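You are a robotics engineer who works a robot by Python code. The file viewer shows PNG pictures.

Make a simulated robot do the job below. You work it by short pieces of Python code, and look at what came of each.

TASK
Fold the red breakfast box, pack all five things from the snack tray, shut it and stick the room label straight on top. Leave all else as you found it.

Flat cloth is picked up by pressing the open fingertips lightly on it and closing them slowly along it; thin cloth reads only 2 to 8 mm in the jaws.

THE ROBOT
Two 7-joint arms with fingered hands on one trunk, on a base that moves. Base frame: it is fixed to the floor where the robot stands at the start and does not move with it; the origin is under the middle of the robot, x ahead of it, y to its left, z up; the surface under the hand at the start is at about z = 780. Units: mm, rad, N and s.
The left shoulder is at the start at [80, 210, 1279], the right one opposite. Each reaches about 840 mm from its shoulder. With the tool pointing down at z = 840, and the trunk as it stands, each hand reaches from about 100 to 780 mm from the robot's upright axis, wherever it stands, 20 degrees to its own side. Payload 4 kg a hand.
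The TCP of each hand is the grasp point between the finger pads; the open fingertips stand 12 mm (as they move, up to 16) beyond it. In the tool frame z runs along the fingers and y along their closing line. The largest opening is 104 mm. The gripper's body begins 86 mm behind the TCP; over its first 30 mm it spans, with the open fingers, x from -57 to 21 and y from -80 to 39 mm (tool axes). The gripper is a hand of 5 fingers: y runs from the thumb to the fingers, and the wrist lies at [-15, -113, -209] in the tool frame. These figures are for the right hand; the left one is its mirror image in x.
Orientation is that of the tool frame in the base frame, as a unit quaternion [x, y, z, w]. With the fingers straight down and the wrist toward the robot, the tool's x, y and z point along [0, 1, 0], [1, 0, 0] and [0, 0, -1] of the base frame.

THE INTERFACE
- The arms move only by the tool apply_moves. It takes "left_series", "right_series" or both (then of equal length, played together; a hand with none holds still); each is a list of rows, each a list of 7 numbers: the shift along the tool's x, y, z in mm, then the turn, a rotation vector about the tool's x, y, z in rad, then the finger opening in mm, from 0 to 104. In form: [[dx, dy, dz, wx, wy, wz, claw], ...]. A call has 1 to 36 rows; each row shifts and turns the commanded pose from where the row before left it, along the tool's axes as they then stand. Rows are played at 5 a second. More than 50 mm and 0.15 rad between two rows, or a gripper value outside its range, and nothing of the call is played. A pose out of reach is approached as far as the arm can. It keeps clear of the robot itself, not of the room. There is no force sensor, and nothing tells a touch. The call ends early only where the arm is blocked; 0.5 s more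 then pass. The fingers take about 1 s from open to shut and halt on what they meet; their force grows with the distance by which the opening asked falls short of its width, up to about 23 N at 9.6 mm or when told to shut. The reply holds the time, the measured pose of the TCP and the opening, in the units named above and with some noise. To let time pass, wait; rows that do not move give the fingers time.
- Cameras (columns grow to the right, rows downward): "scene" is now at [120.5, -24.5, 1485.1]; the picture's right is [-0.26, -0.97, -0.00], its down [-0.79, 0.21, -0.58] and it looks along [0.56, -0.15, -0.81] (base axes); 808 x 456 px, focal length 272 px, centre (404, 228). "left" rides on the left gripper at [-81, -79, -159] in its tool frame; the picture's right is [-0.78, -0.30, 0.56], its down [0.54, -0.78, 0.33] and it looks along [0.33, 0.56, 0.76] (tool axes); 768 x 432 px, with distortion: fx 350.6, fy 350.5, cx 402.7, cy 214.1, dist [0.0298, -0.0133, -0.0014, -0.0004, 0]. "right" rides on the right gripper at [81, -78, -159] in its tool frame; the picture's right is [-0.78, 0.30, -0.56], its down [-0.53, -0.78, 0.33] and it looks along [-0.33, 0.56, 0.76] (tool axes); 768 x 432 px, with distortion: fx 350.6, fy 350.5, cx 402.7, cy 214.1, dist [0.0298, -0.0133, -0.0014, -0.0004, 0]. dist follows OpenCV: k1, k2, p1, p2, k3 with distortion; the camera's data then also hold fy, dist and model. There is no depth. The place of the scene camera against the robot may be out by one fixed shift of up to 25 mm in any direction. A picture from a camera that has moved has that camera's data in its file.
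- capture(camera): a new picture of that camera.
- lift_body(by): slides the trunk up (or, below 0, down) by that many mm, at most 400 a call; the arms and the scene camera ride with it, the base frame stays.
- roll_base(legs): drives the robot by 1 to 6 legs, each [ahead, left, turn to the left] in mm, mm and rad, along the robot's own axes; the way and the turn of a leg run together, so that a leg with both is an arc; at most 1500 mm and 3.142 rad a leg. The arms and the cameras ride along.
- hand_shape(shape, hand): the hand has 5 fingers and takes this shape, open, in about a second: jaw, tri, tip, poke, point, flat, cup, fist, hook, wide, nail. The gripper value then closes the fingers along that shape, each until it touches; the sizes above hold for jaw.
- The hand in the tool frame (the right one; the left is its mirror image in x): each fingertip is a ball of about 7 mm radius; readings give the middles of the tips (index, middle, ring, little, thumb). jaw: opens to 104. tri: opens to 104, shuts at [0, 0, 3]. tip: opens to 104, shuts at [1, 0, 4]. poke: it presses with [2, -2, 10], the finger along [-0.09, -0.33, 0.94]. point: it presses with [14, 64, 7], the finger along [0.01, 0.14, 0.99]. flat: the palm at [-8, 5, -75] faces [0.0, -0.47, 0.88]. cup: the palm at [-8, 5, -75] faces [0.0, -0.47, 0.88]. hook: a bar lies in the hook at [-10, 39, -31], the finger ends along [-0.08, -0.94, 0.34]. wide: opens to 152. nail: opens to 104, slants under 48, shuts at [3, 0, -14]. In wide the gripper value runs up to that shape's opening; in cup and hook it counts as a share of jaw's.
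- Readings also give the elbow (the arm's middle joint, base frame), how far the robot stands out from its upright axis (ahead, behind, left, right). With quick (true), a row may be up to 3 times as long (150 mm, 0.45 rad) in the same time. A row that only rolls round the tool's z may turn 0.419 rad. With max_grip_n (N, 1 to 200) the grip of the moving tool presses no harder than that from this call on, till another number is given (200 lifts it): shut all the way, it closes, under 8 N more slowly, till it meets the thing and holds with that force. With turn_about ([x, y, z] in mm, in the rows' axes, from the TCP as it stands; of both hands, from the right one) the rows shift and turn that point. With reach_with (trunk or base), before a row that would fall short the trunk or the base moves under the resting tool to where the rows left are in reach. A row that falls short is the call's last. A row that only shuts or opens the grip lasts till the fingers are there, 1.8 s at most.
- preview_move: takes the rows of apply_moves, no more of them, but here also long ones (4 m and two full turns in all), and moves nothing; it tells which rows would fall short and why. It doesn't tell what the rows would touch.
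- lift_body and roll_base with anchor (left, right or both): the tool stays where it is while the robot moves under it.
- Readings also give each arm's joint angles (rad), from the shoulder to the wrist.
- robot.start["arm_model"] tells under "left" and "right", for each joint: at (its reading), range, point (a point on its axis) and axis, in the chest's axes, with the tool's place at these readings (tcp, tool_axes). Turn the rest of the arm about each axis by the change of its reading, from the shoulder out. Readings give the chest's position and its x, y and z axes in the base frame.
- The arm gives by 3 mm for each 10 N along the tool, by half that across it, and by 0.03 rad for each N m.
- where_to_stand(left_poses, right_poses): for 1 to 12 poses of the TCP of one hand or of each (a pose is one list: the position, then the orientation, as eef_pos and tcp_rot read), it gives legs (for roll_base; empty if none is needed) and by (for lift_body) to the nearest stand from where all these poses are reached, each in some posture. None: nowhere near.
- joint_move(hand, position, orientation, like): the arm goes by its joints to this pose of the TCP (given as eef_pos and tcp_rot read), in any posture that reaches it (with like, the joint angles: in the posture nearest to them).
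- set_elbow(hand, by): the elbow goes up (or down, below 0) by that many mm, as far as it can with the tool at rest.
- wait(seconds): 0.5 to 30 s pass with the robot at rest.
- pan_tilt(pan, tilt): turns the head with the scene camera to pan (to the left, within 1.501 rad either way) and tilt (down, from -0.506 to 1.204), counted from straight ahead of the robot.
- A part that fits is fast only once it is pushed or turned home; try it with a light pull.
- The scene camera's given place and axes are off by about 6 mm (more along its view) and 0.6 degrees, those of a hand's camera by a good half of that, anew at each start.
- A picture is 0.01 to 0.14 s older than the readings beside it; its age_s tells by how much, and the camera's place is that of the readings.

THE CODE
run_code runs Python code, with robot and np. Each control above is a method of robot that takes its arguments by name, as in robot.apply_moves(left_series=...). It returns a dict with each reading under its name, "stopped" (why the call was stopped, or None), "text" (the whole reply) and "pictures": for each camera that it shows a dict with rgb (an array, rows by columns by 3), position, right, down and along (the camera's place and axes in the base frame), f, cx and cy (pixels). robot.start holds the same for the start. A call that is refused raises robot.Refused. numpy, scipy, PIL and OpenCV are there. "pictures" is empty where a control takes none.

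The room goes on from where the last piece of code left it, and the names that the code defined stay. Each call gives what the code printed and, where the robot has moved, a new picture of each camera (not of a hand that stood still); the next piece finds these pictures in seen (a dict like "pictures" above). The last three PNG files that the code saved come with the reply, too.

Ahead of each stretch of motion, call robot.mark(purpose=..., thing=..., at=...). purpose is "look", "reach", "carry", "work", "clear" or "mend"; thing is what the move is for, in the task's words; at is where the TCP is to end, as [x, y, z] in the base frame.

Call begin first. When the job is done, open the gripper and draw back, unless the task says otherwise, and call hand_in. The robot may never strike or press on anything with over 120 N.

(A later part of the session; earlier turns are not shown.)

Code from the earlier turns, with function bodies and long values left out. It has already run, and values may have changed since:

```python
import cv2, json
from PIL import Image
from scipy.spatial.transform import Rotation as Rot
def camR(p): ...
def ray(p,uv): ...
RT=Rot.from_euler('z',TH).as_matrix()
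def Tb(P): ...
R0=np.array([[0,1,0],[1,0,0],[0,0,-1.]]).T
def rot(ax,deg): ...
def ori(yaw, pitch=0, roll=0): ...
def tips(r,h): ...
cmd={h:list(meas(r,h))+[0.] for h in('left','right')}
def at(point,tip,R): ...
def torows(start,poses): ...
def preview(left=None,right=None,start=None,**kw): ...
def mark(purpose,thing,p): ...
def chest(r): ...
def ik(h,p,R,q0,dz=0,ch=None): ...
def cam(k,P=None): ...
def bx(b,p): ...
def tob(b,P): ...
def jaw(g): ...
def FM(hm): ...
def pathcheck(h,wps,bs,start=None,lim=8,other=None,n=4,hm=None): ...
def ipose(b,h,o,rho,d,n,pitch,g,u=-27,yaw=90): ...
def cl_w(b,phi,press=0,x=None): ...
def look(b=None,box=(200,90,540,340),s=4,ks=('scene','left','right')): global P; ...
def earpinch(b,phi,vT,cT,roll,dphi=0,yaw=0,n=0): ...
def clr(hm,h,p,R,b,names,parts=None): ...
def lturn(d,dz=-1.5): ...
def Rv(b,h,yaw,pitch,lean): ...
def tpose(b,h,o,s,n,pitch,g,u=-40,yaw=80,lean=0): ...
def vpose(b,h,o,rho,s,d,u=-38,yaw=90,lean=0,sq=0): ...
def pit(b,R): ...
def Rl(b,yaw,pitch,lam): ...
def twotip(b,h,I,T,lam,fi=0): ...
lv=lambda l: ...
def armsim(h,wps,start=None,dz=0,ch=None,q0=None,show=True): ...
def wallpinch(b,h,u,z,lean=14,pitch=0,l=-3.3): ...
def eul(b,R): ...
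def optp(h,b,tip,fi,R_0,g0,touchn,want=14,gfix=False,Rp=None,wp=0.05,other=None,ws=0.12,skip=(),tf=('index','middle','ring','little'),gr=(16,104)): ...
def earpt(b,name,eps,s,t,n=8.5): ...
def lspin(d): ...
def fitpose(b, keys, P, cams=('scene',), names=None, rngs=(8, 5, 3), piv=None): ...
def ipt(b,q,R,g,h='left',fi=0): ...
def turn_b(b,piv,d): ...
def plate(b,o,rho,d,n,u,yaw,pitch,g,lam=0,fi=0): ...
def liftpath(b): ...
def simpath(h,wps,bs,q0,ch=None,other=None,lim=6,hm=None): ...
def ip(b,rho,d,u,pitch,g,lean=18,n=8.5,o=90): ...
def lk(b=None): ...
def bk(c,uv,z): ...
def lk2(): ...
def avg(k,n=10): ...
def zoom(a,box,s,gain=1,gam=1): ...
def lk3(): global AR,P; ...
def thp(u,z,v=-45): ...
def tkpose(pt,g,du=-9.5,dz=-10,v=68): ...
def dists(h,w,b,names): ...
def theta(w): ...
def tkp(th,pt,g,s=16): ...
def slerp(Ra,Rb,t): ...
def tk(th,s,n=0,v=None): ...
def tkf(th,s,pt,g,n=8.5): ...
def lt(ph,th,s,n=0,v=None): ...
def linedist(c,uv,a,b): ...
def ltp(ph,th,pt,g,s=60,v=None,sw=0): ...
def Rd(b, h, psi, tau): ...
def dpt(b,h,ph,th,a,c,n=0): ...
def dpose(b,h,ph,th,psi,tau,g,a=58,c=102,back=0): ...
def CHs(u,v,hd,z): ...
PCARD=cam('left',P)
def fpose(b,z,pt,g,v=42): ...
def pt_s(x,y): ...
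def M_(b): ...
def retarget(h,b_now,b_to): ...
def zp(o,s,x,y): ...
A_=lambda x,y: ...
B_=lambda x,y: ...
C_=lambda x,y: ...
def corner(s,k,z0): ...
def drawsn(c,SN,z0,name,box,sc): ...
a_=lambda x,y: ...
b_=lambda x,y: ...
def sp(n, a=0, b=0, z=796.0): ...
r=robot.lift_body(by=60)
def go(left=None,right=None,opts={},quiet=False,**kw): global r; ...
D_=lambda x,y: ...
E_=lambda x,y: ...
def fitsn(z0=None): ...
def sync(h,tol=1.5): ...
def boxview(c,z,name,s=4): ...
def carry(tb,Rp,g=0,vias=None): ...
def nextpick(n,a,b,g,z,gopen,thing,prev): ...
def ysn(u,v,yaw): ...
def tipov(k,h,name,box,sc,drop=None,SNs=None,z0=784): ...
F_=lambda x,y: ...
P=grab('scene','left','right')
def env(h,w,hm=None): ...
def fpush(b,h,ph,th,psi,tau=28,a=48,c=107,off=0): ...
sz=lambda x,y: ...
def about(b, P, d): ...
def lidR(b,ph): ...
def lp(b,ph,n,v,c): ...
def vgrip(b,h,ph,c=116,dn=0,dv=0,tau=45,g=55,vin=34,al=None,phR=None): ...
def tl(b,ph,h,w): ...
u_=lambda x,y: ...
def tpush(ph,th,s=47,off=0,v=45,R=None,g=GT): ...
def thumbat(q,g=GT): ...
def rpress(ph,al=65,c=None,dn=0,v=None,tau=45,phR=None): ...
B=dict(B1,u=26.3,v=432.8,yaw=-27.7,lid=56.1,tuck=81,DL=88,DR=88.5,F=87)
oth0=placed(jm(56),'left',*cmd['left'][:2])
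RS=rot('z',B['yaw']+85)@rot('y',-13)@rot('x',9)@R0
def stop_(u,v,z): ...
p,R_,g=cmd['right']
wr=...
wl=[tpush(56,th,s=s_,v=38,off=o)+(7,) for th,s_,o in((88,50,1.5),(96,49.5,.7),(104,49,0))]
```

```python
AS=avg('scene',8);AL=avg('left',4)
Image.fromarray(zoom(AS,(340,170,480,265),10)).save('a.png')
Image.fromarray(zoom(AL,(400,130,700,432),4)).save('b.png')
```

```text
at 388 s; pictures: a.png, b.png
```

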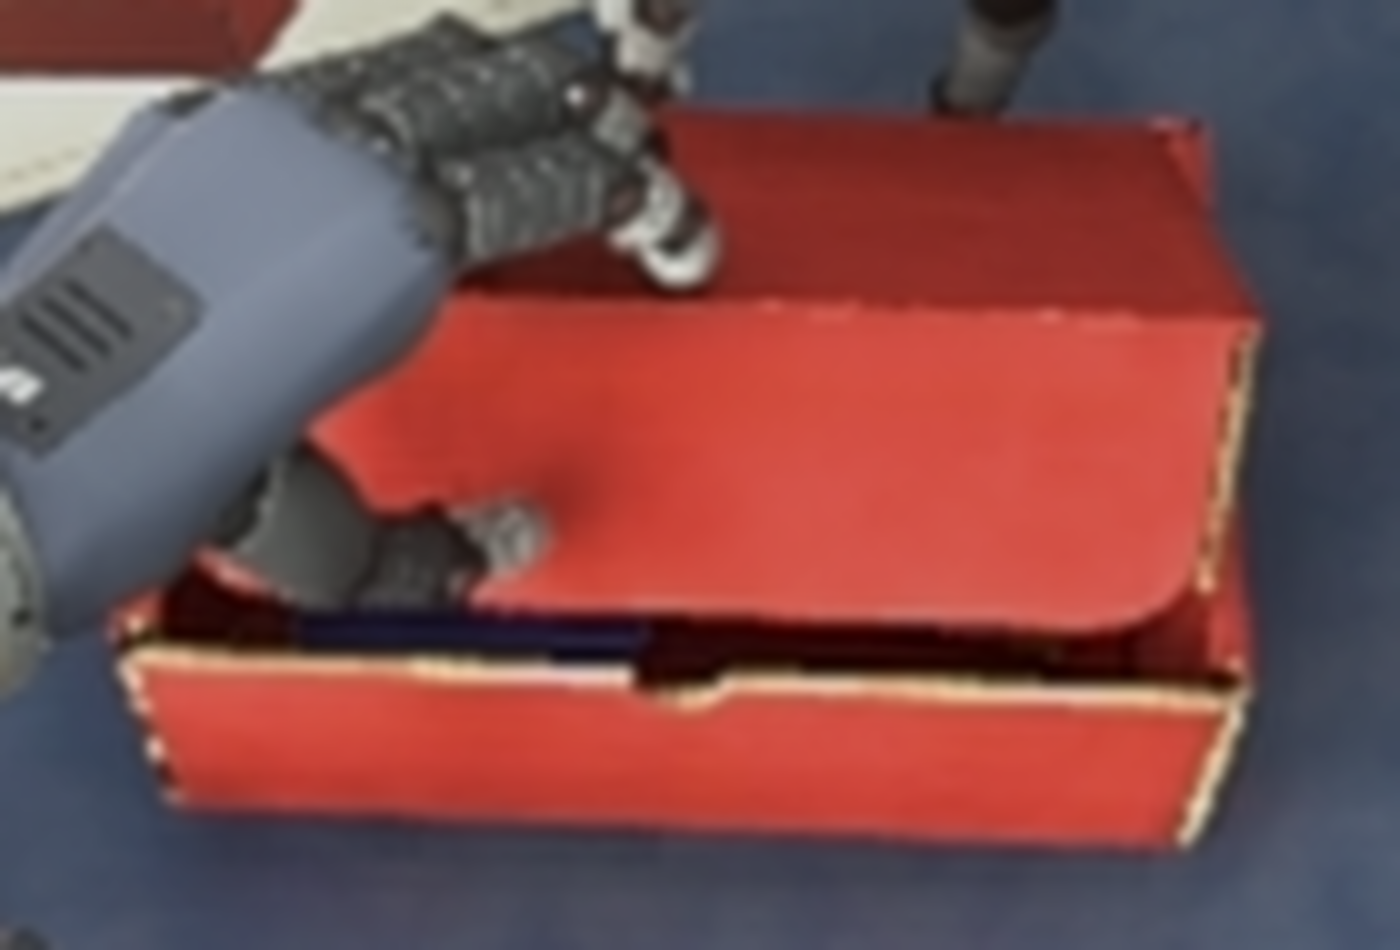

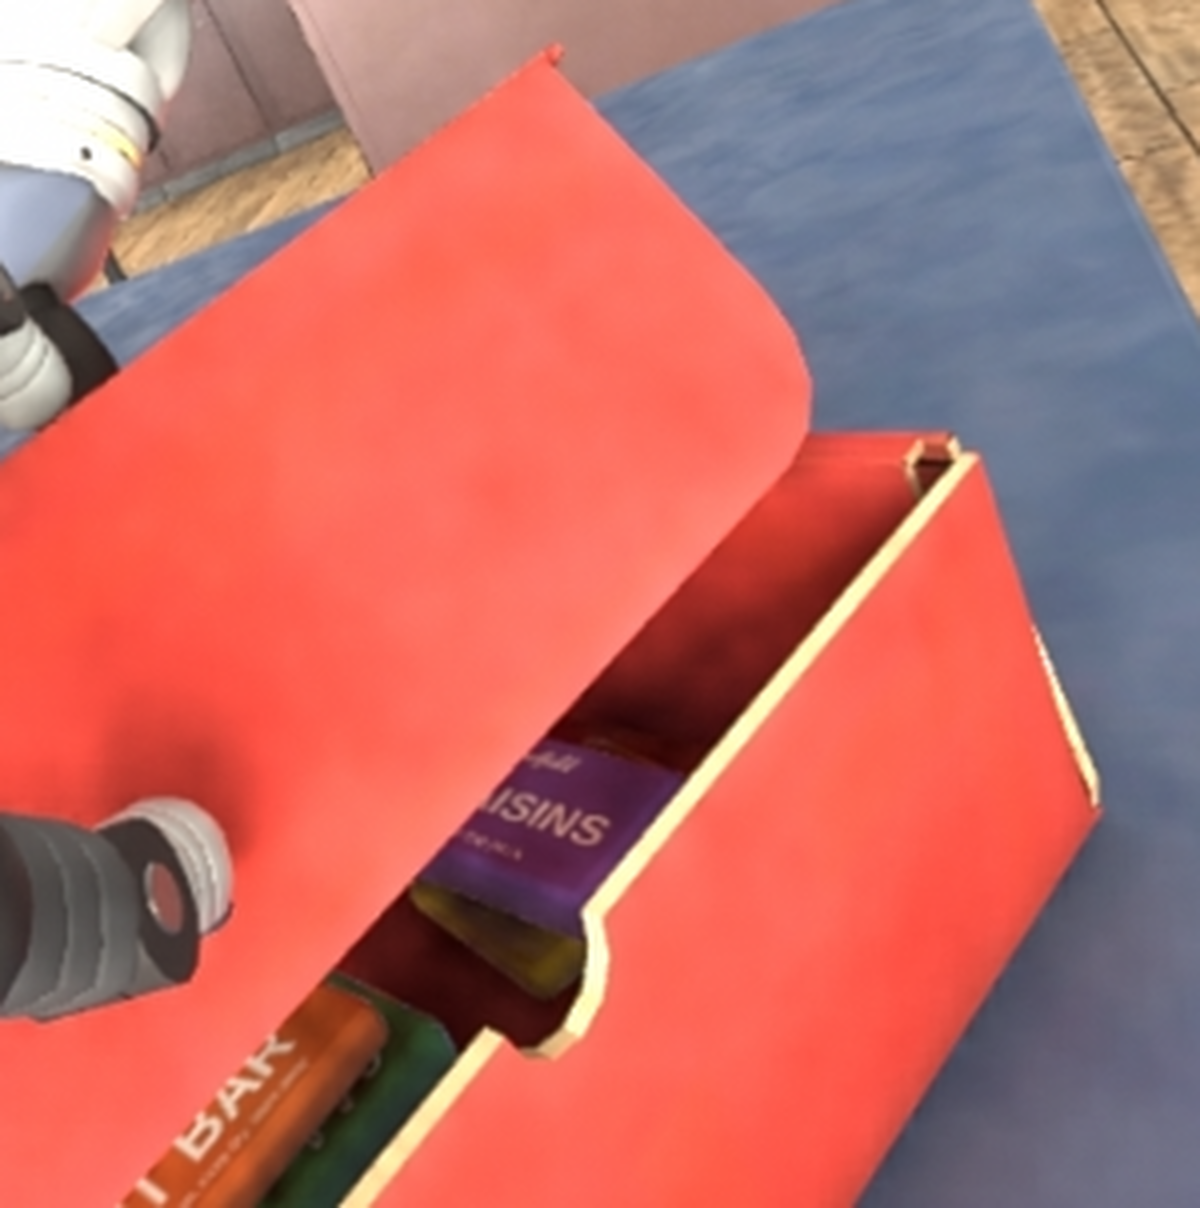

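```python
cl_=cam('left',P);cs_=cam('scene',P)
Lb=lambda x,y:zp((400,130),4,x,y);Sb=lambda x,y:zp((340,170),10,x,y)
print('wall inner top L',[tob(B,bk(cl_,Lb(*uv),781.3+82)).round(1).tolist() for uv in ((957,455),(700,760),(582,908),(485,1028),(340,1205))])
print('wall top mid S',[tob(B,bk(cs_,Sb(*uv),781.3+82)).round(1).tolist() for uv in ((135,655),(600,680),(760,687),(1235,702))])
print('wall foot L',[tob(B,bk(cl_,Lb(*uv),781)).round(1).tolist() for uv in ((1100,812),(858,1205))],'S',[tob(B,bk(cs_,Sb(*uv),781)).round(1).tolist() for uv in ((170,808),(1185,850))])
print('hinge S',[tob(B,bk(cs_,Sb(*uv),781.3+83)).round(1).tolist() for uv in ((680,108),(1190,120))])
def uzline(c,uv):
    o=tob(B,Tb(c['position']));d=rot('z',B['yaw']).T@RT.T@ray(c,[uv])[0];return o,d
for nm,z,items in (('crease',170,[(cl_,Lb(545,55)),(cl_,Lb(120,372)),(cs_,Sb(1250,318)),(cs_,Sb(480,296))]),('tip',100,[(cl_,Lb(780,480)),(cl_,Lb(420,872)),(cl_,Lb(120,1205)),(cs_,Sb(1080,632)),(cs_,Sb(520,613))])):
    for c_,uv in items:
        o,d=uzline(c_,uv);t=(z-o[2])/d[2];print(nm,'L' if c_ is cl_ else 'S',(o+t*d).round(1),'du/dz',round(d[0]/d[2],2))
print(tob(B,tips(r,'left')).round(1))
```

```text
wall inner top L [[-83.8, -119.3, 82.0], [-81.9, -40.1, 82.0], [-81.8, -9.3, 82.0], [-81.5, 13.0, 82.0], [-80.9, 42.1, 82.0]]
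wall top mid S [[-77.6, 120.5, 82.0], [-80.4, 16.5, 82.0], [-81.0, -19.0, 82.0], [-81.2, -123.7, 82.0]]
wall foot L [[-79.8, -124.0, -0.3], [-78.8, -31.9, -0.3]] S [[-73.5, 125.7, -0.3], [-76.4, -126.6, -0.3]]
hinge S [[87.3, 3.7, 83.0], [87.6, -125.4, 83.0]]
crease L [ -45.9 -114.5  170. ] du/dz -3.04
crease L [-42.   -9.4 170. ] du/dz -3.11
crease S [ -43.  -113.9  170. ] du/dz -0.78
crease S [-42.7  40.9 170. ] du/dz -0.78
tip L [-77.5 -85.3 100. ] du/dz -1.1
tip L [-75.2   6.5 100. ] du/dz -1.12
tip L [-74.1  62.7 100. ] du/dz -1.13
tip S [-75.3 -87.5 100. ] du/dz -0.61
tip S [-74.6  33.8 100. ] du/dz -0.61
[[-35.7   4.  175.4]
 [-23.9  15.2 174.6]
 [-14.5  29.1 173.8]
 [ -7.2  45.4 182.1]
 [-73.4  37.7 127.1]]
at 388 s; pictures: none, as the robot has not moved
```

```python
c0=bx(B,(3.8,-0.5,0));B.update(u=c0[0],v=c0[1],yaw=-28.4,lid=55.3,tuck=101)
t=tips(r,'left')[4];p,R_,g=cmd['left'];ax=rot('z',B['yaw'])[:,0]
wl=[(p+about(B,t,d)-t+ax*min(1.2,d*.4),R_,g,7) for d in (3.5,7,10.2)]
mark('work','box lid and its front tuck',wl[-1][0])
go(wl)
B.update(lid=65.5)
print(tob(B,tips(r,'left')).round(1))
look(B,box=(300,130,520,290),s=6,ks=('scene','left'))
```

```text
rows 5
t 389.1 stopped None
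left tcp [-14.  482.  908.1] err [0.8 1.2 0.8] roterr [-0.   0.4  0.4] gap 55.3 q [0.583, -0.138, -0.541, 1.902, 1.157, -0.969, -1.047] elbow [-329.  809.  891.]
   tips [[-7.3, 455.3, 930.1], [7.9, 459.8, 928.5], [22.7, 467.8, 927.8], [36.7, 478.9, 936.0], [-25.0, 503.5, 880.9]]
   tool [[-5.1, 34.7, 3.8], [10.9, 35.5, 3.4], [27.3, 34.5, 0.0], [42.6, 37.4, -12.0], [0.2, -36.2, 3.1]]
[[-44.1   4.2 148.8]
 [-32.8  15.5 147.2]
 [-23.6  29.5 146.5]
 [-16.6  45.9 154.7]
 [-82.5  38.2  99.6]]
at 389 s; pictures: scene, left, s.png, l.png
```

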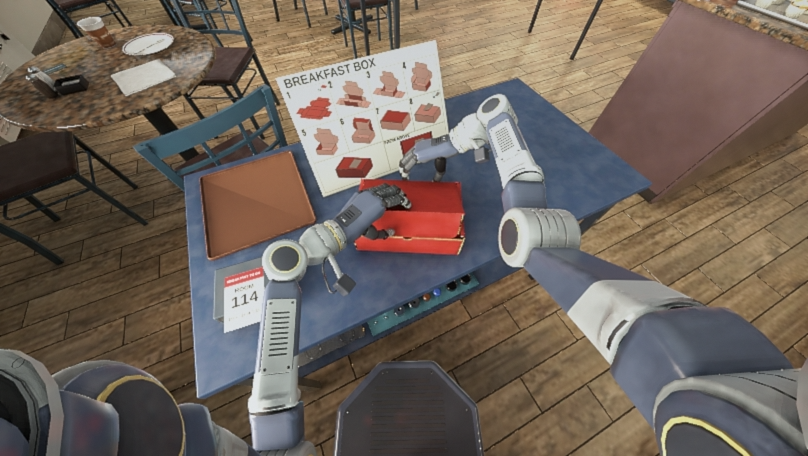

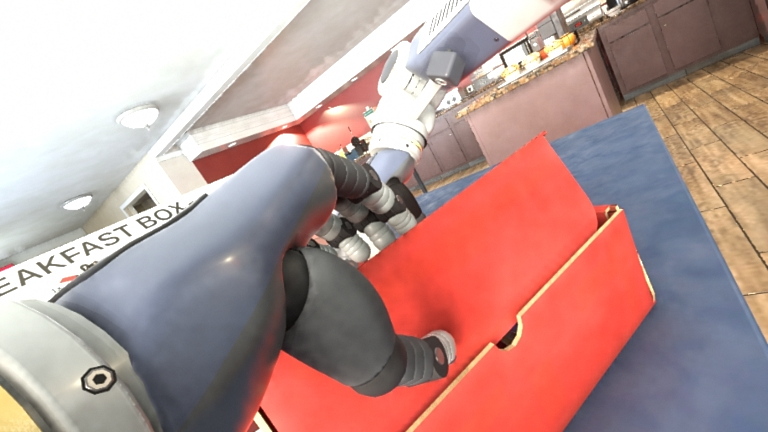

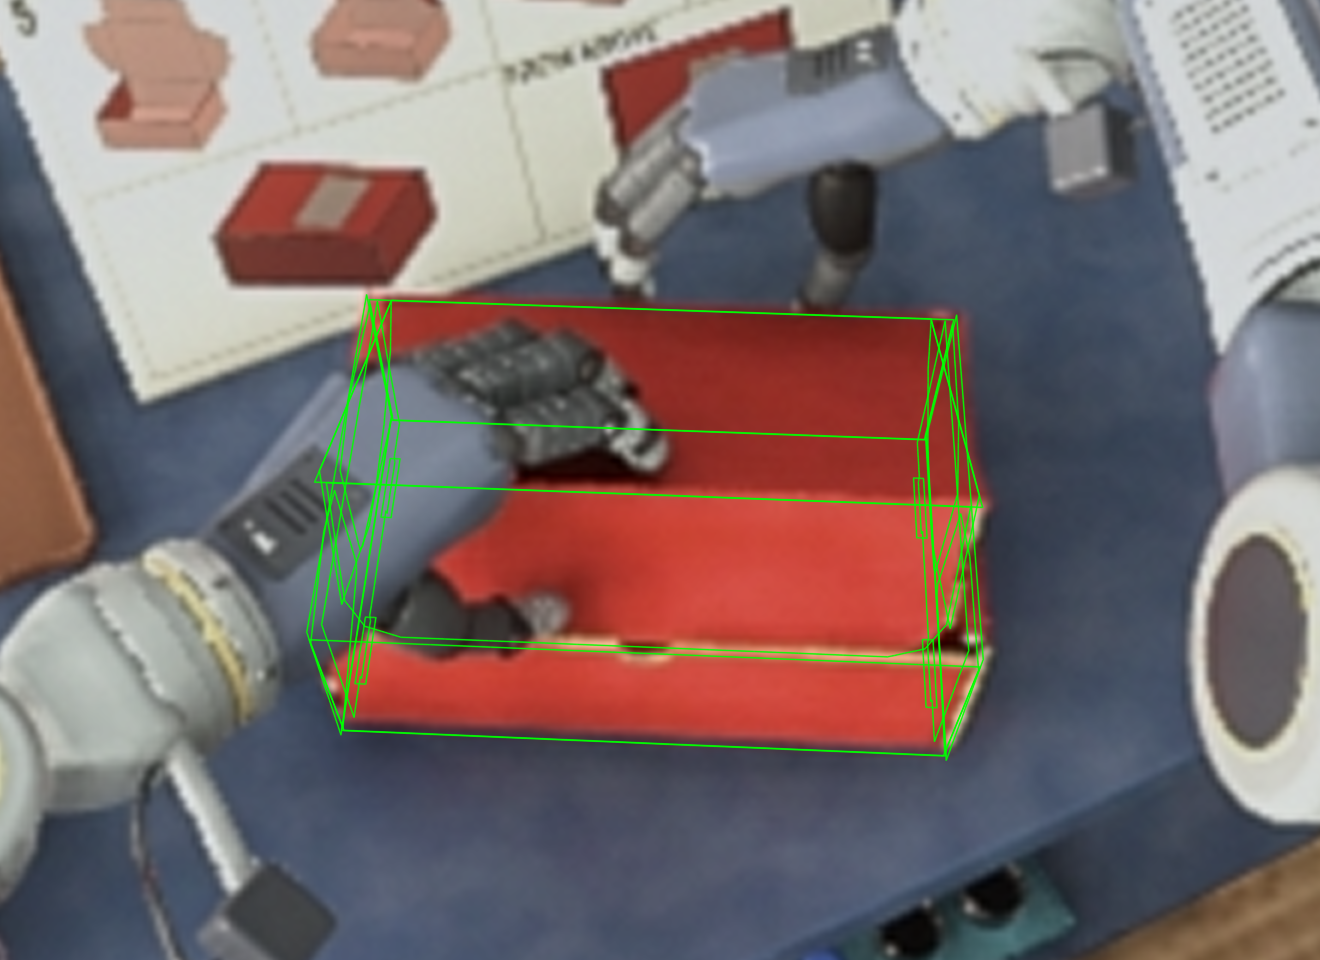

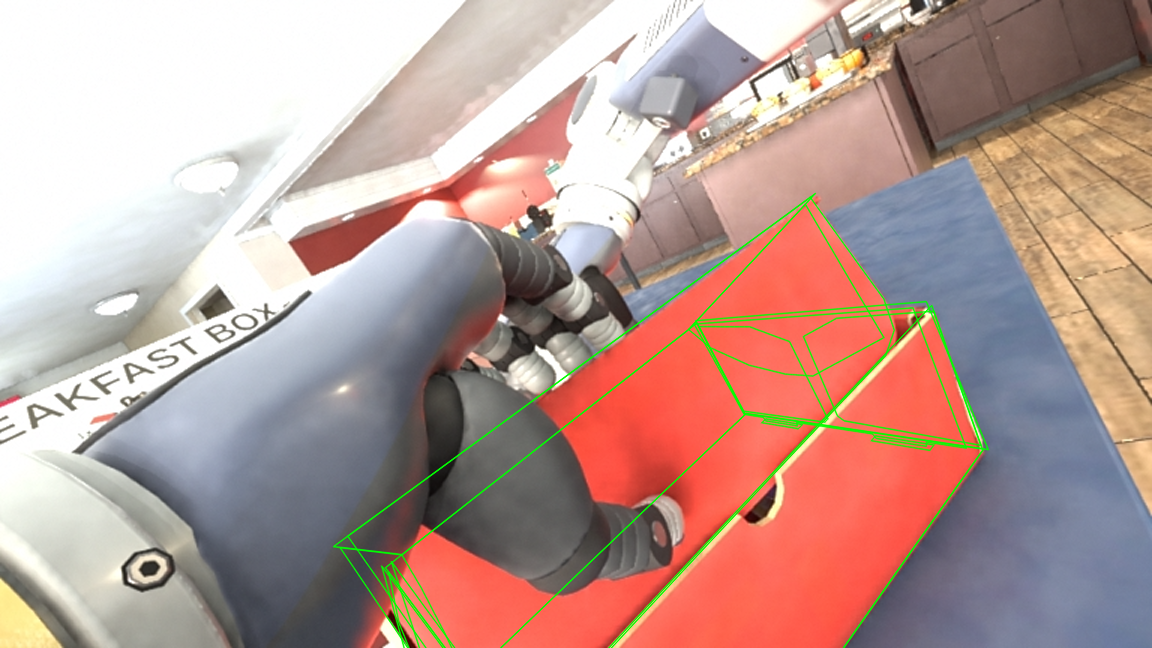

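```python
p,R_,g=cmd['left'];ti=jaw(g)[0]*[-1,1,1];i0=p+R_@ti
RF=ori(B['yaw']-40,20)
print(np.degrees(Rot.from_matrix(RF@R_.T).magnitude()))
wl=[]
for d,f,sp_ in((2.5,.06,6),(7,.5,8),(14.5,.9,12),(21,1,12),(24.8,1,6)):
    R=slerp(R_,RF,f);q=about(B,i0,d);w=(at(q,ti,R),R,g,sp_);wl.append(w)
    print(d,tob(B,w[0]+(jaw(g)*[-1,1,1])@R.T).round(0)[[0,1,2,4]].tolist(),{k:(v[0],float(v[1])) for k,v in dists('left',w,dict(B,lid=65.5+d,tuck=97),['F','L','lid']).items()},env('left',w))
```

```text
25.727743802821685
2.5 [[-48.0, 2.0, 143.0], [-36.0, 14.0, 140.0], [-26.0, 27.0, 141.0], [-86.0, 38.0, 95.0]] {'F': ('thumb5', 4.9), 'L': ('thenar3', 61.7), 'lid': ('index10', -1.9)} [216, 75]
7 [[-53.0, 2.0, 132.0], [-41.0, 15.0, 131.0], [-31.0, 28.0, 133.0], [-95.0, 44.0, 96.0]] {'F': ('thumb5', 8.0), 'L': ('thenar3', 67.9), 'lid': ('index10', -1.9)} [218, 115]
14.5 [[-58.0, 2.0, 114.0], [-47.0, 15.0, 114.0], [-37.0, 28.0, 117.0], [-104.0, 48.0, 88.0]] {'F': ('thumb5', 10.8), 'L': ('thumb3', 68.6), 'lid': ('index10', -1.9)} [219, 144]
21 [[-61.0, 2.0, 98.0], [-50.0, 15.0, 98.0], [-39.0, 28.0, 102.0], [-107.0, 49.0, 75.0]] {'F': ('thumb5', 13.4), 'L': ('thumb2', 67.3), 'lid': ('index10', -1.9)} [216, 141]
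24.8 [[-61.0, 2.0, 89.0], [-50.0, 15.0, 88.0], [-40.0, 28.0, 92.0], [-108.0, 49.0, 66.0]] {'F': ('thumb5', 14.7), 'L': ('thenar3', 64.7), 'lid': ('middle10', -2.3)} [214, 132]
at 389 s; pictures: none, as the robot has not moved
```

```python
mark('work','box lid',wl[-1][0])
go(wl)
B.update(lid=90,tuck=92)
print(tob(B,tips(r,'left')).round(1))
look(B,box=(300,130,520,290),s=6,ks=('scene',))
Image.fromarray(cv2.resize(P['left']['rgb'],None,fx=2,fy=2,interpolation=cv2.INTER_CUBIC)).save('l.png')
Image.fromarray(cv2.resize(P['right']['rgb'],None,fx=1.5,fy=1.5,interpolation=cv2.INTER_CUBIC)).save('r.png')
```

```text
rows 7
t 391.1 stopped None
left tcp [-28.5 494.2 860.7] err [ 1.9 -0.9 -0.8] roterr [-0.  -0.   0.2] gap 54.5 q [0.459, -0.061, -0.651, 2.004, 0.494, -1.103, -0.599] elbow [-305.  822.  889.]
   tips [[-22.7, 463.4, 868.0], [-5.6, 466.2, 869.7], [8.8, 474.2, 872.5], [22.5, 481.2, 884.8], [-40.1, 523.8, 845.1]]
   tool [[-6.0, 31.4, 3.7], [10.9, 35.5, 3.4], [27.3, 34.5, 0.0], [42.6, 37.4, -12.0], [0.2, -35.2, 3.8]]
[[ -61.5    4.1   86.7]
 [ -47.7   14.6   88.4]
 [ -38.9   28.6   91.2]
 [ -30.1   41.2  103.5]
 [-105.5   48.9   63.8]]
at 391 s; pictures: scene, left, s.png, l.png, r.png
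```

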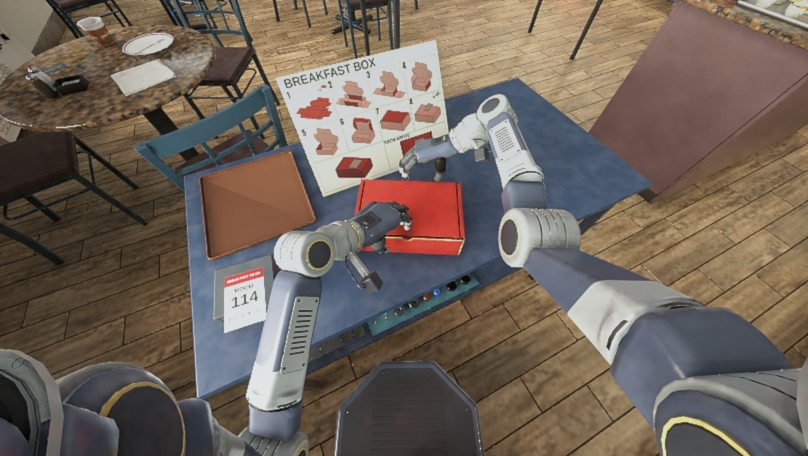

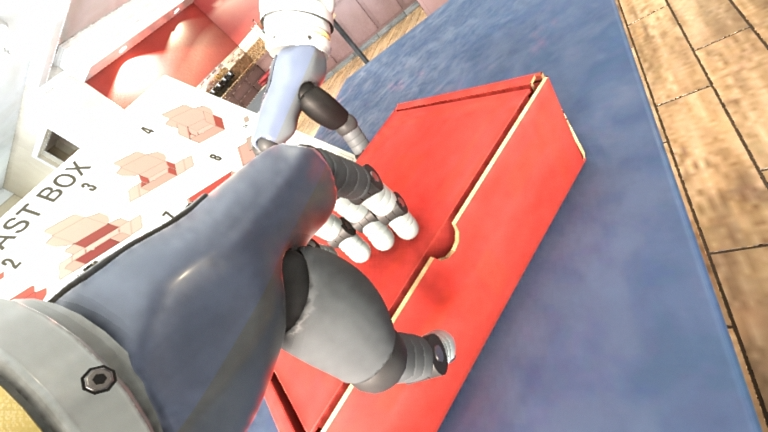

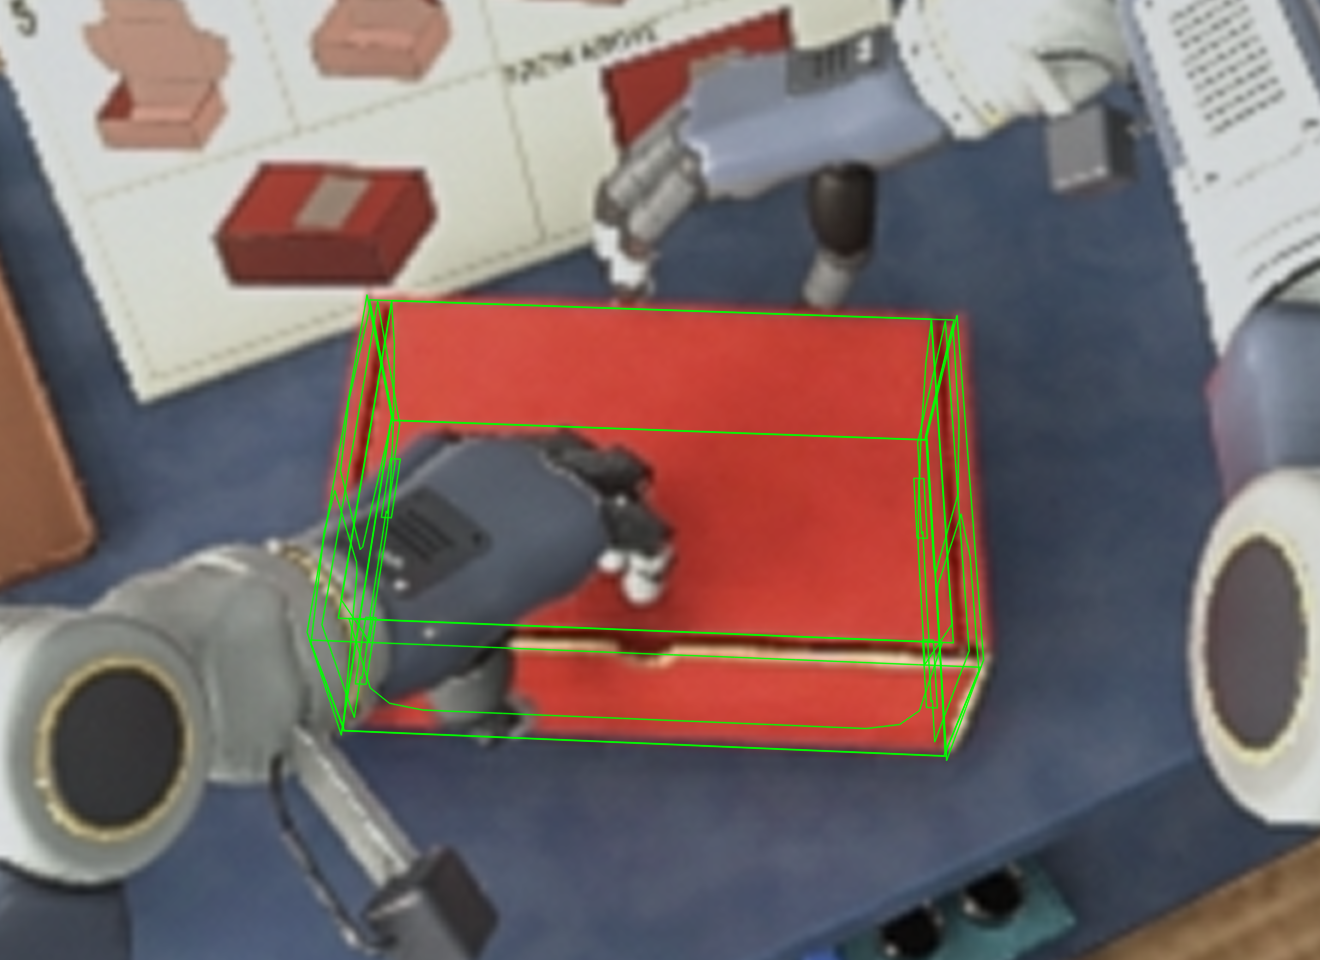

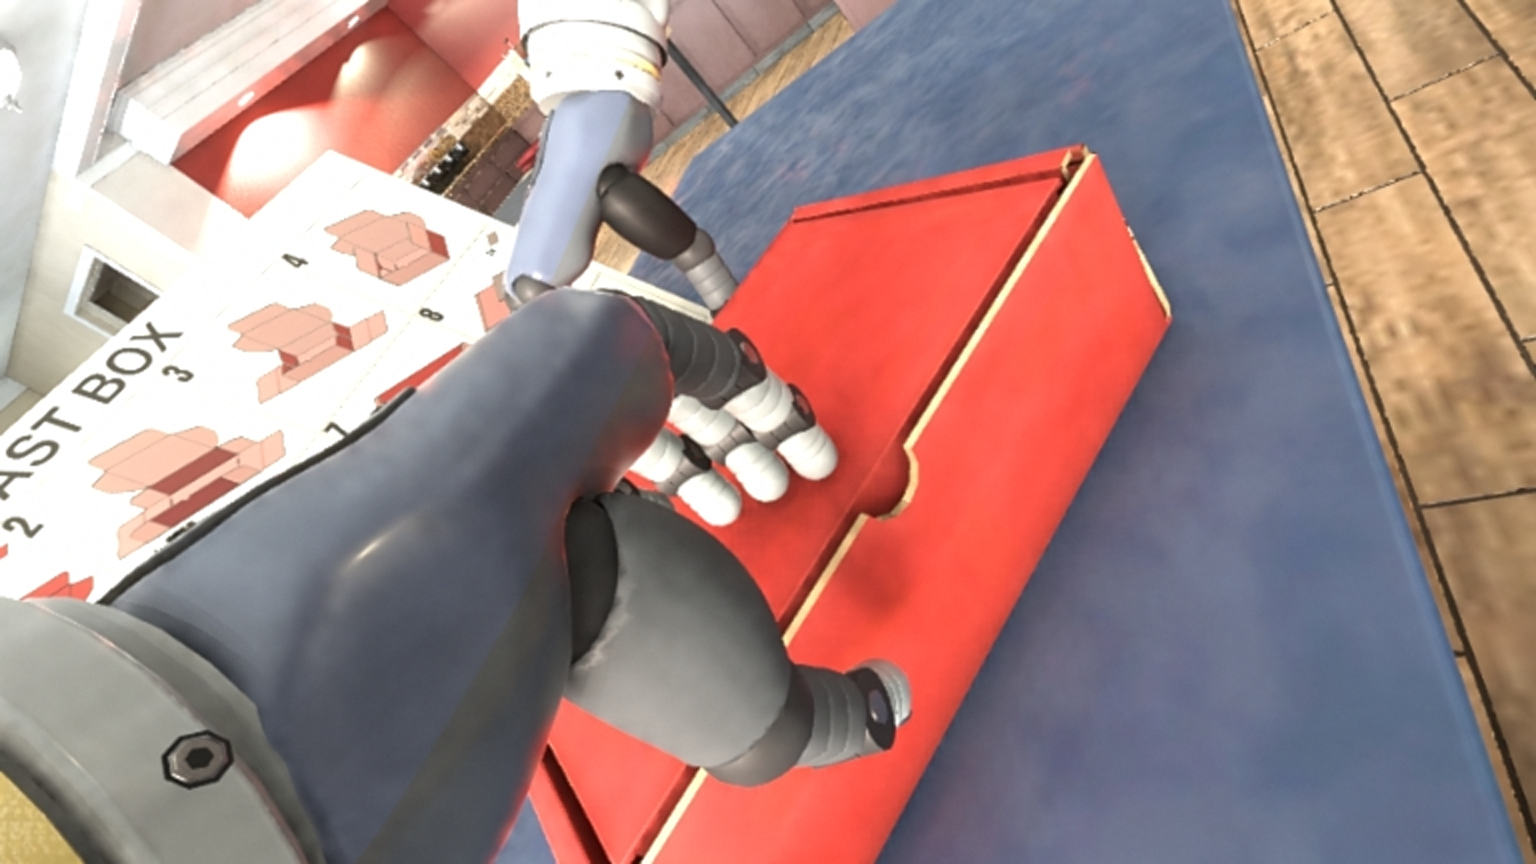

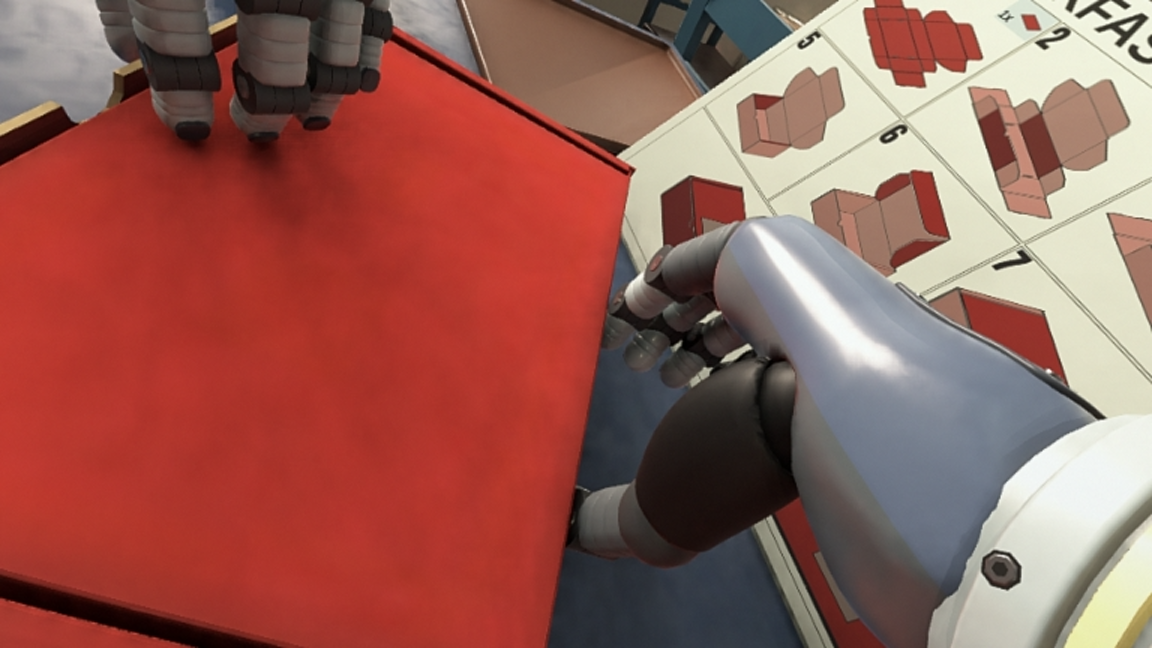

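```python
print(type(PCARD),list(PCARD)[:9])
im=PCARD['rgb'] if 'rgb' in PCARD else None
Image.fromarray(cv2.resize(im,None,fx=2,fy=2,interpolation=cv2.INTER_CUBIC)).save('a.png')
LY=-7.3;LN=np.array([-82.,824.5,856])
def lab(s,t=0,z=0): return LN+rot('z',LY)@np.array([s,t,z])
q0=np.array(r['left_joint angles']);c,C=chest(r)
for back_ in (0,80,160):
  ch=(c-C[:,0]*back_,C)
  for be in (0,15,30):
    R1=ori(LY-be,72);q1,e1,J1=ik('left',lab(12),R1,np.array([.6,-.5,-.3,1.9,0,-.5,0]),0,ch)
    R2=ori(B['yaw']-be,66);q2,e2,J2=ik('left',bx(B,(-42,-18,118)),R2,q1,0,ch)
    f=lambda P_:(C.T@(P_-ch[0])+[0,0,ch[0][2]]).round().tolist()
    print(back_,be,'pick',round(e1,1),q1.round(2),'el',f(J1[3]),'wr',f(J1[5]),'| place',round(e2,1),q2.round(2),'el',f(J2[3]),'wr',f(J2[5]))
```

```text
<class 'dict'> ['position', 'right', 'down', 'along', 'f', 'cx', 'cy', 'fy', 'dist']
0 0 pick 0.0 [ 0.3  -0.92  0.19  1.64 -0.05  1.18  0.19] el [-160.0, 133.0, 1020.0] wr [26.0, 248.0, 813.0] | place 0.0 [ 1.   -0.76 -1.03  1.56 -0.5   0.61 -0.18] el [-52.0, 40.0, 976.0] wr [231.0, 6.0, 881.0]
0 15 pick 0.0 [ 0.02 -0.91  0.36  1.59 -0.09  1.24  0.36] el [-171.0, 199.0, 1018.0] wr [19.0, 309.0, 813.0] | place 0.0 [ 0.44 -0.35 -0.82  1.65 -0.07  0.39 -0.19] el [-32.0, 175.0, 909.0] wr [247.0, 66.0, 881.0]
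0 30 pick 0.0 [-0.27 -0.93  0.52  1.51 -0.1   1.33  0.5 ] el [-166.0, 269.0, 1020.0] wr [27.0, 369.0, 813.0] | place 0.0 [-0.59 -0.21  0.13  1.66 -0.3   0.37  0.33] el [8.0, 254.0, 898.0] wr [277.0, 120.0, 881.0]
80 0 pick 0.0 [ 0.35 -0.72  0.09  1.65 -0.1   0.98  0.15] el [-121.0, 136.0, 975.0] wr [106.0, 248.0, 813.0] | place 0.0 [-0.43  0.1  -0.32  1.39  1.17  0.76 -1.19] el [92.0, 211.0, 887.0] wr [312.0, 6.0, 881.0]
80 15 pick 0.0 [ 0.02 -0.71  0.36  1.61 -0.17  1.03  0.39] el [-132.0, 199.0, 972.0] wr [99.0, 309.0, 813.0] | place 0.0 [-0.49  0.02 -0.04  1.46  0.59  0.38 -0.6 ] el [67.0, 217.0, 887.0] wr [327.0, 66.0, 881.0]
80 30 pick 0.0 [-0.35 -0.74  0.6   1.52 -0.18  1.14  0.56] el [-127.0, 273.0, 975.0] wr [107.0, 369.0, 813.0] | place 0.0 [-0.6   0.04  0.3   1.44 -0.73  0.42  0.74] el [70.0, 209.0, 887.0] wr [357.0, 120.0, 882.0]
160 0 pick 0.0 [ 0.44 -0.5  -0.04  1.59 -0.13  0.82  0.1 ] el [-68.0, 142.0, 934.0] wr [186.0, 248.0, 813.0] | place 0.0 [-0.58  0.32 -0.    1.14  0.99  0.62 -1.02] el [140.0, 170.0, 896.0] wr [392.0, 6.0, 882.0]
160 15 pick 0.0 [ 0.08 -0.47  0.33  1.55 -0.33  0.88  0.46] el [-73.0, 192.0, 928.0] wr [179.0, 309.0, 813.0] | place 0.0 [-0.68  0.27  0.35  1.2  -0.02  0.34 -0.08] el [123.0, 166.0, 894.0] wr [407.0, 66.0, 882.0]
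160 30 pick 0.0 [ 1.26 -0.26 -0.2   1.46  1.94 -1.42 -2.03] el [45.0, 120.0, 903.0] wr [187.0, 369.0, 813.0] | place 0.0 [-0.04  0.31 -0.29  1.16  2.57 -0.43 -2.46] el [151.0, 213.0, 896.0] wr [437.0, 120.0, 882.0]
at 391 s; pictures: a.png
```

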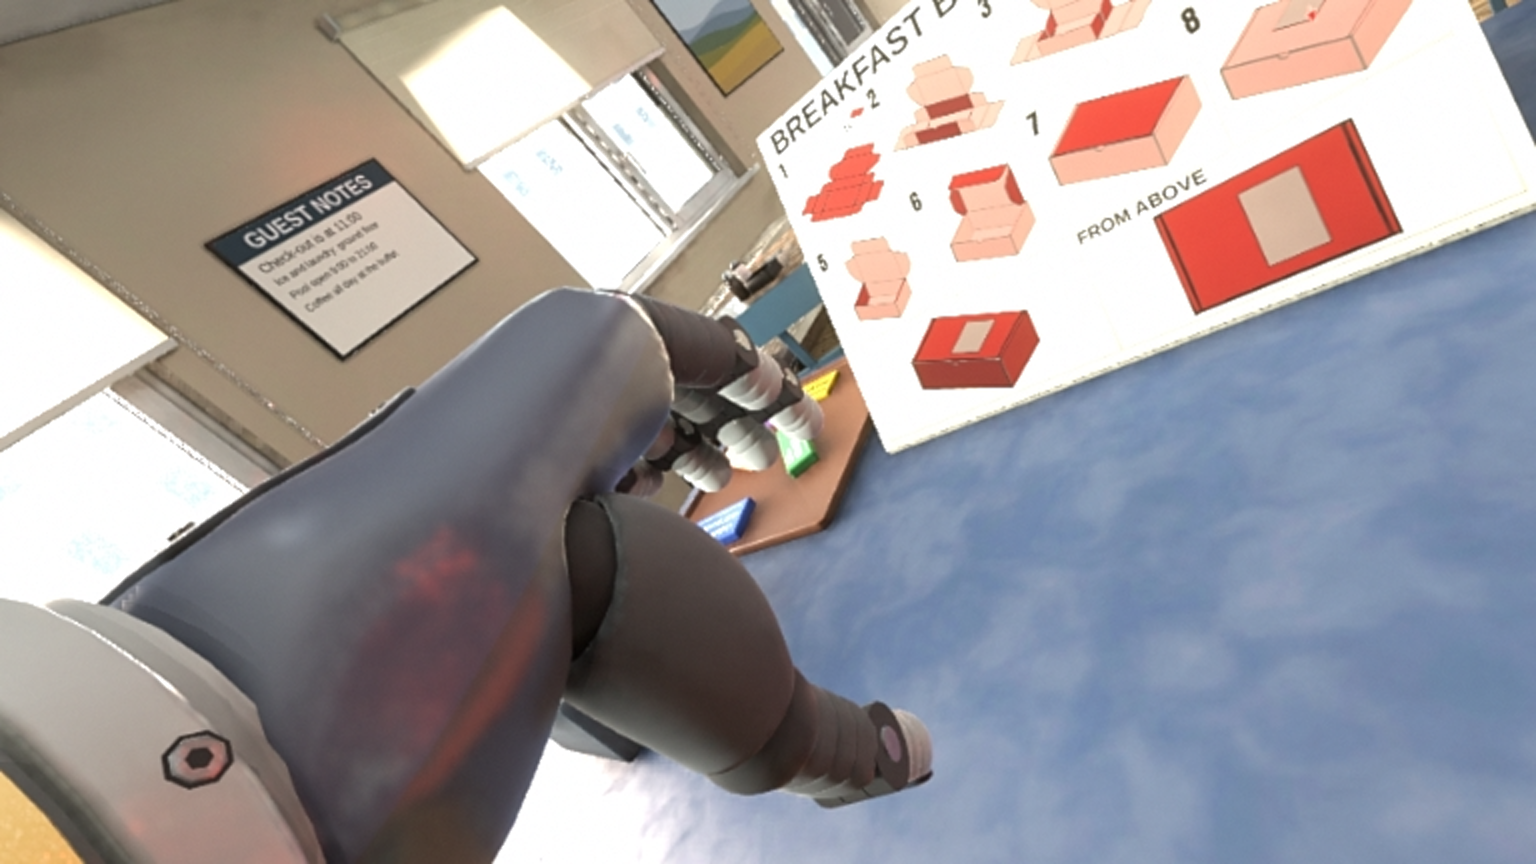

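```python
def und(c,uvs):
    v=ray(c,np.array(uvs,float));X=v@camR(c).T;return (X[:,:2]/X[:,2:]).astype(np.float32)
h2=lambda L:[((x+.5)/2-.5,(y+.5)/2-.5) for x,y in L]
Hm=cv2.getPerspectiveTransform(und(PCARD,h2([(1155,217),(1353,119),(1403,231),(1198,315)])),np.float32([(83,126),(83,-126),(-83,-126),(-83,126)]))
LC=cv2.perspectiveTransform(und(PCARD,h2([(1239,194),(1298,165),(1331,240),(1272,267)]))[None],Hm)[0];print(LC.round(1),LC.mean(0))
def pv(h,wps,start=None):
    p,R=(start or cmd[h])[:2];rows=[]
    for w in wps: rows+=torows((p,R),[w[:3]]);p,R=w[:2]
    print(robot.preview_move(**{h+'_series':rows})['text'][:700])
p,R_,g=cmd['left']
for be in (10,20):
    R1=ori(LY-be,72);R2=ori(B['yaw']-be,66)
    w=[(p+[0,0,40],R_,55),(np.array([-90,660,915.]),slerp(R_,R1,.4),40),(lab(-50,5,15),R1,30),(lab(12),R1,30),(lab(-5,0,60),R1,0),(bx(B,(-60,100,160)),slerp(R1,R2,.6),0),(bx(B,(-42,-18,110)),R2,0)]
    print(be);pv('left',w)
```

```text
[[ 58.5  19.5]
 [ 59.2 -54.3]
 [-56.3 -54. ]
 [-59.   18.7]] [  0.6065893 -17.534697 ]
10
left hand would fall short: row 3, 4, 5, 6, 7 (row 3: the arm would meet the robot's body; short by 24.0 mm and 0.087 rad; another posture of the arm reaches the last pose; with reach_with the robot looks for a place from which the rows are in reach)
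left fingertips at the last pose, as now bent (base frame): [[620.0, -223.0, 918.0], [635.0, -215.0, 921.0], [648.0, -203.0, 923.0], [655.0, -186.0, 929.0], [610.0, -196.0, 858.0]]
20
every row is in reach
left fingertips at the last pose, as now bent (base frame): [[617.0, -223.0, 918.0], [634.0, -218.0, 921.0], [648.0, -208.0, 923.0], [658.0, -193.0, 929.0], [612.0, -195.0, 858.0]]
at 391 s; pictures: scene
```

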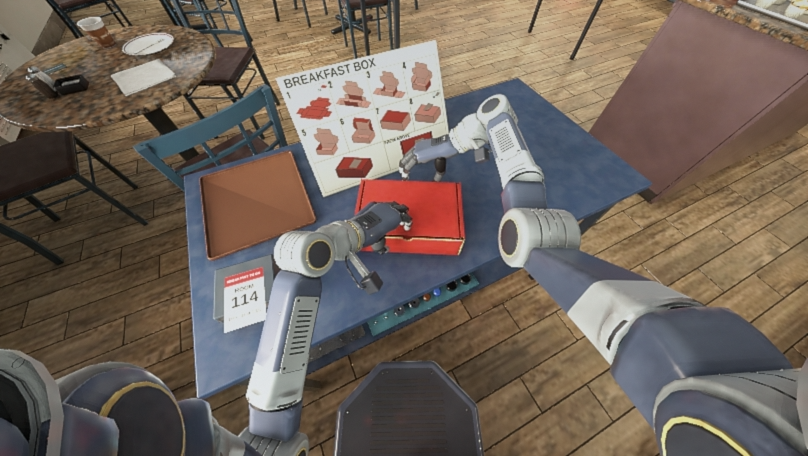

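```python
p,R_,g=cmd['left'];ax=rot('z',B['yaw'])
wl=[(p+ax@np.array([-4,2,22]),R_,55,14),(p+ax@np.array([-10,60,62]),ori(B['yaw']-25,32),45)]
pr=cmd['right'][0]
wr=[(pr+ax@np.array([14,-3,22]),RS,55,14),(bx(B,(108,-125,172)),ori(B['yaw']+78,15),30)]
pathcheck('left',wl,[B]*2,lim=5);pathcheck('right',wr,[B]*2,lim=3);print([env('right',w) for w in wr],[env('left',w) for w in wl],Tb([0,0,0]))
mark('clear','shut box',wl[-1][0])
go(wl,wr)
look(B,box=(300,130,520,290),s=6,ks=('scene',))
```

```text
0 0.25 ['middle/lid 3']
0 [-33. 499. 883.] 55 [] ik 0.0 [ 0.45 -0.03 -0.66  2.06  0.48 -1.17 -0.54]
1 [-11. 553. 923.] 45 [] ik 0.0 [ 0.52 -0.31 -0.49  2.25  0.54 -0.96 -0.69]
0 [112. 356. 868.] 55 [] ik 0.0 [-0.03  1.15  0.1   0.34  0.8  -1.54 -1.46]
1 [ 65. 269. 953.] 30 [] ik 0.0 [ 0.11  0.99  0.16  0.94  0.79 -1.76 -1.28]
[[73, 361], [156, 461]] [[223, 150], [221, 133]] [-664.21377309  417.33507358    0.        ]
rows 6
t 393.5 stopped None
left tcp [ -9.7 551.2 923.6] err [ 1.  -1.5  0.1] roterr [0.3 0.2 0.1] gap 45.0 q [0.564, -0.314, -0.524, 2.248, 0.541, -0.974, -0.702] elbow [-380.  807.  906.]
   tips [[1.8, 526.7, 935.6], [14.8, 535.5, 935.0], [28.2, 548.0, 939.6], [37.4, 559.3, 951.1], [-24.2, 570.3, 905.5]]
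   tool [[-5.5, 28.9, 3.7], [10.2, 29.2, 4.6], [28.4, 29.9, -0.4], [42.6, 32.9, -12.0], [-0.2, -29.9, 2.8]]
right tcp [ 64.2 268.5 954.3] err [-0.8 -0.8  1. ] roterr [ 0.2 -0.1 -0. ] gap 30.5 q [0.106, 0.979, 0.147, 0.955, 0.805, -1.763, -1.271] elbow [-247.  306. 1002.]
   tips [[74.6, 290.0, 956.1], [86.9, 279.0, 956.1], [100.3, 267.1, 959.3], [110.8, 256.9, 972.9], [50.9, 252.9, 944.6]]
   tool [[6.0, 22.8, 4.4], [-10.5, 22.5, 4.2], [-28.4, 22.9, 1.0], [-43.0, 25.6, -12.4], [0.0, -22.3, 4.0]]
at 394 s; pictures: scene, right, left, s.png
```

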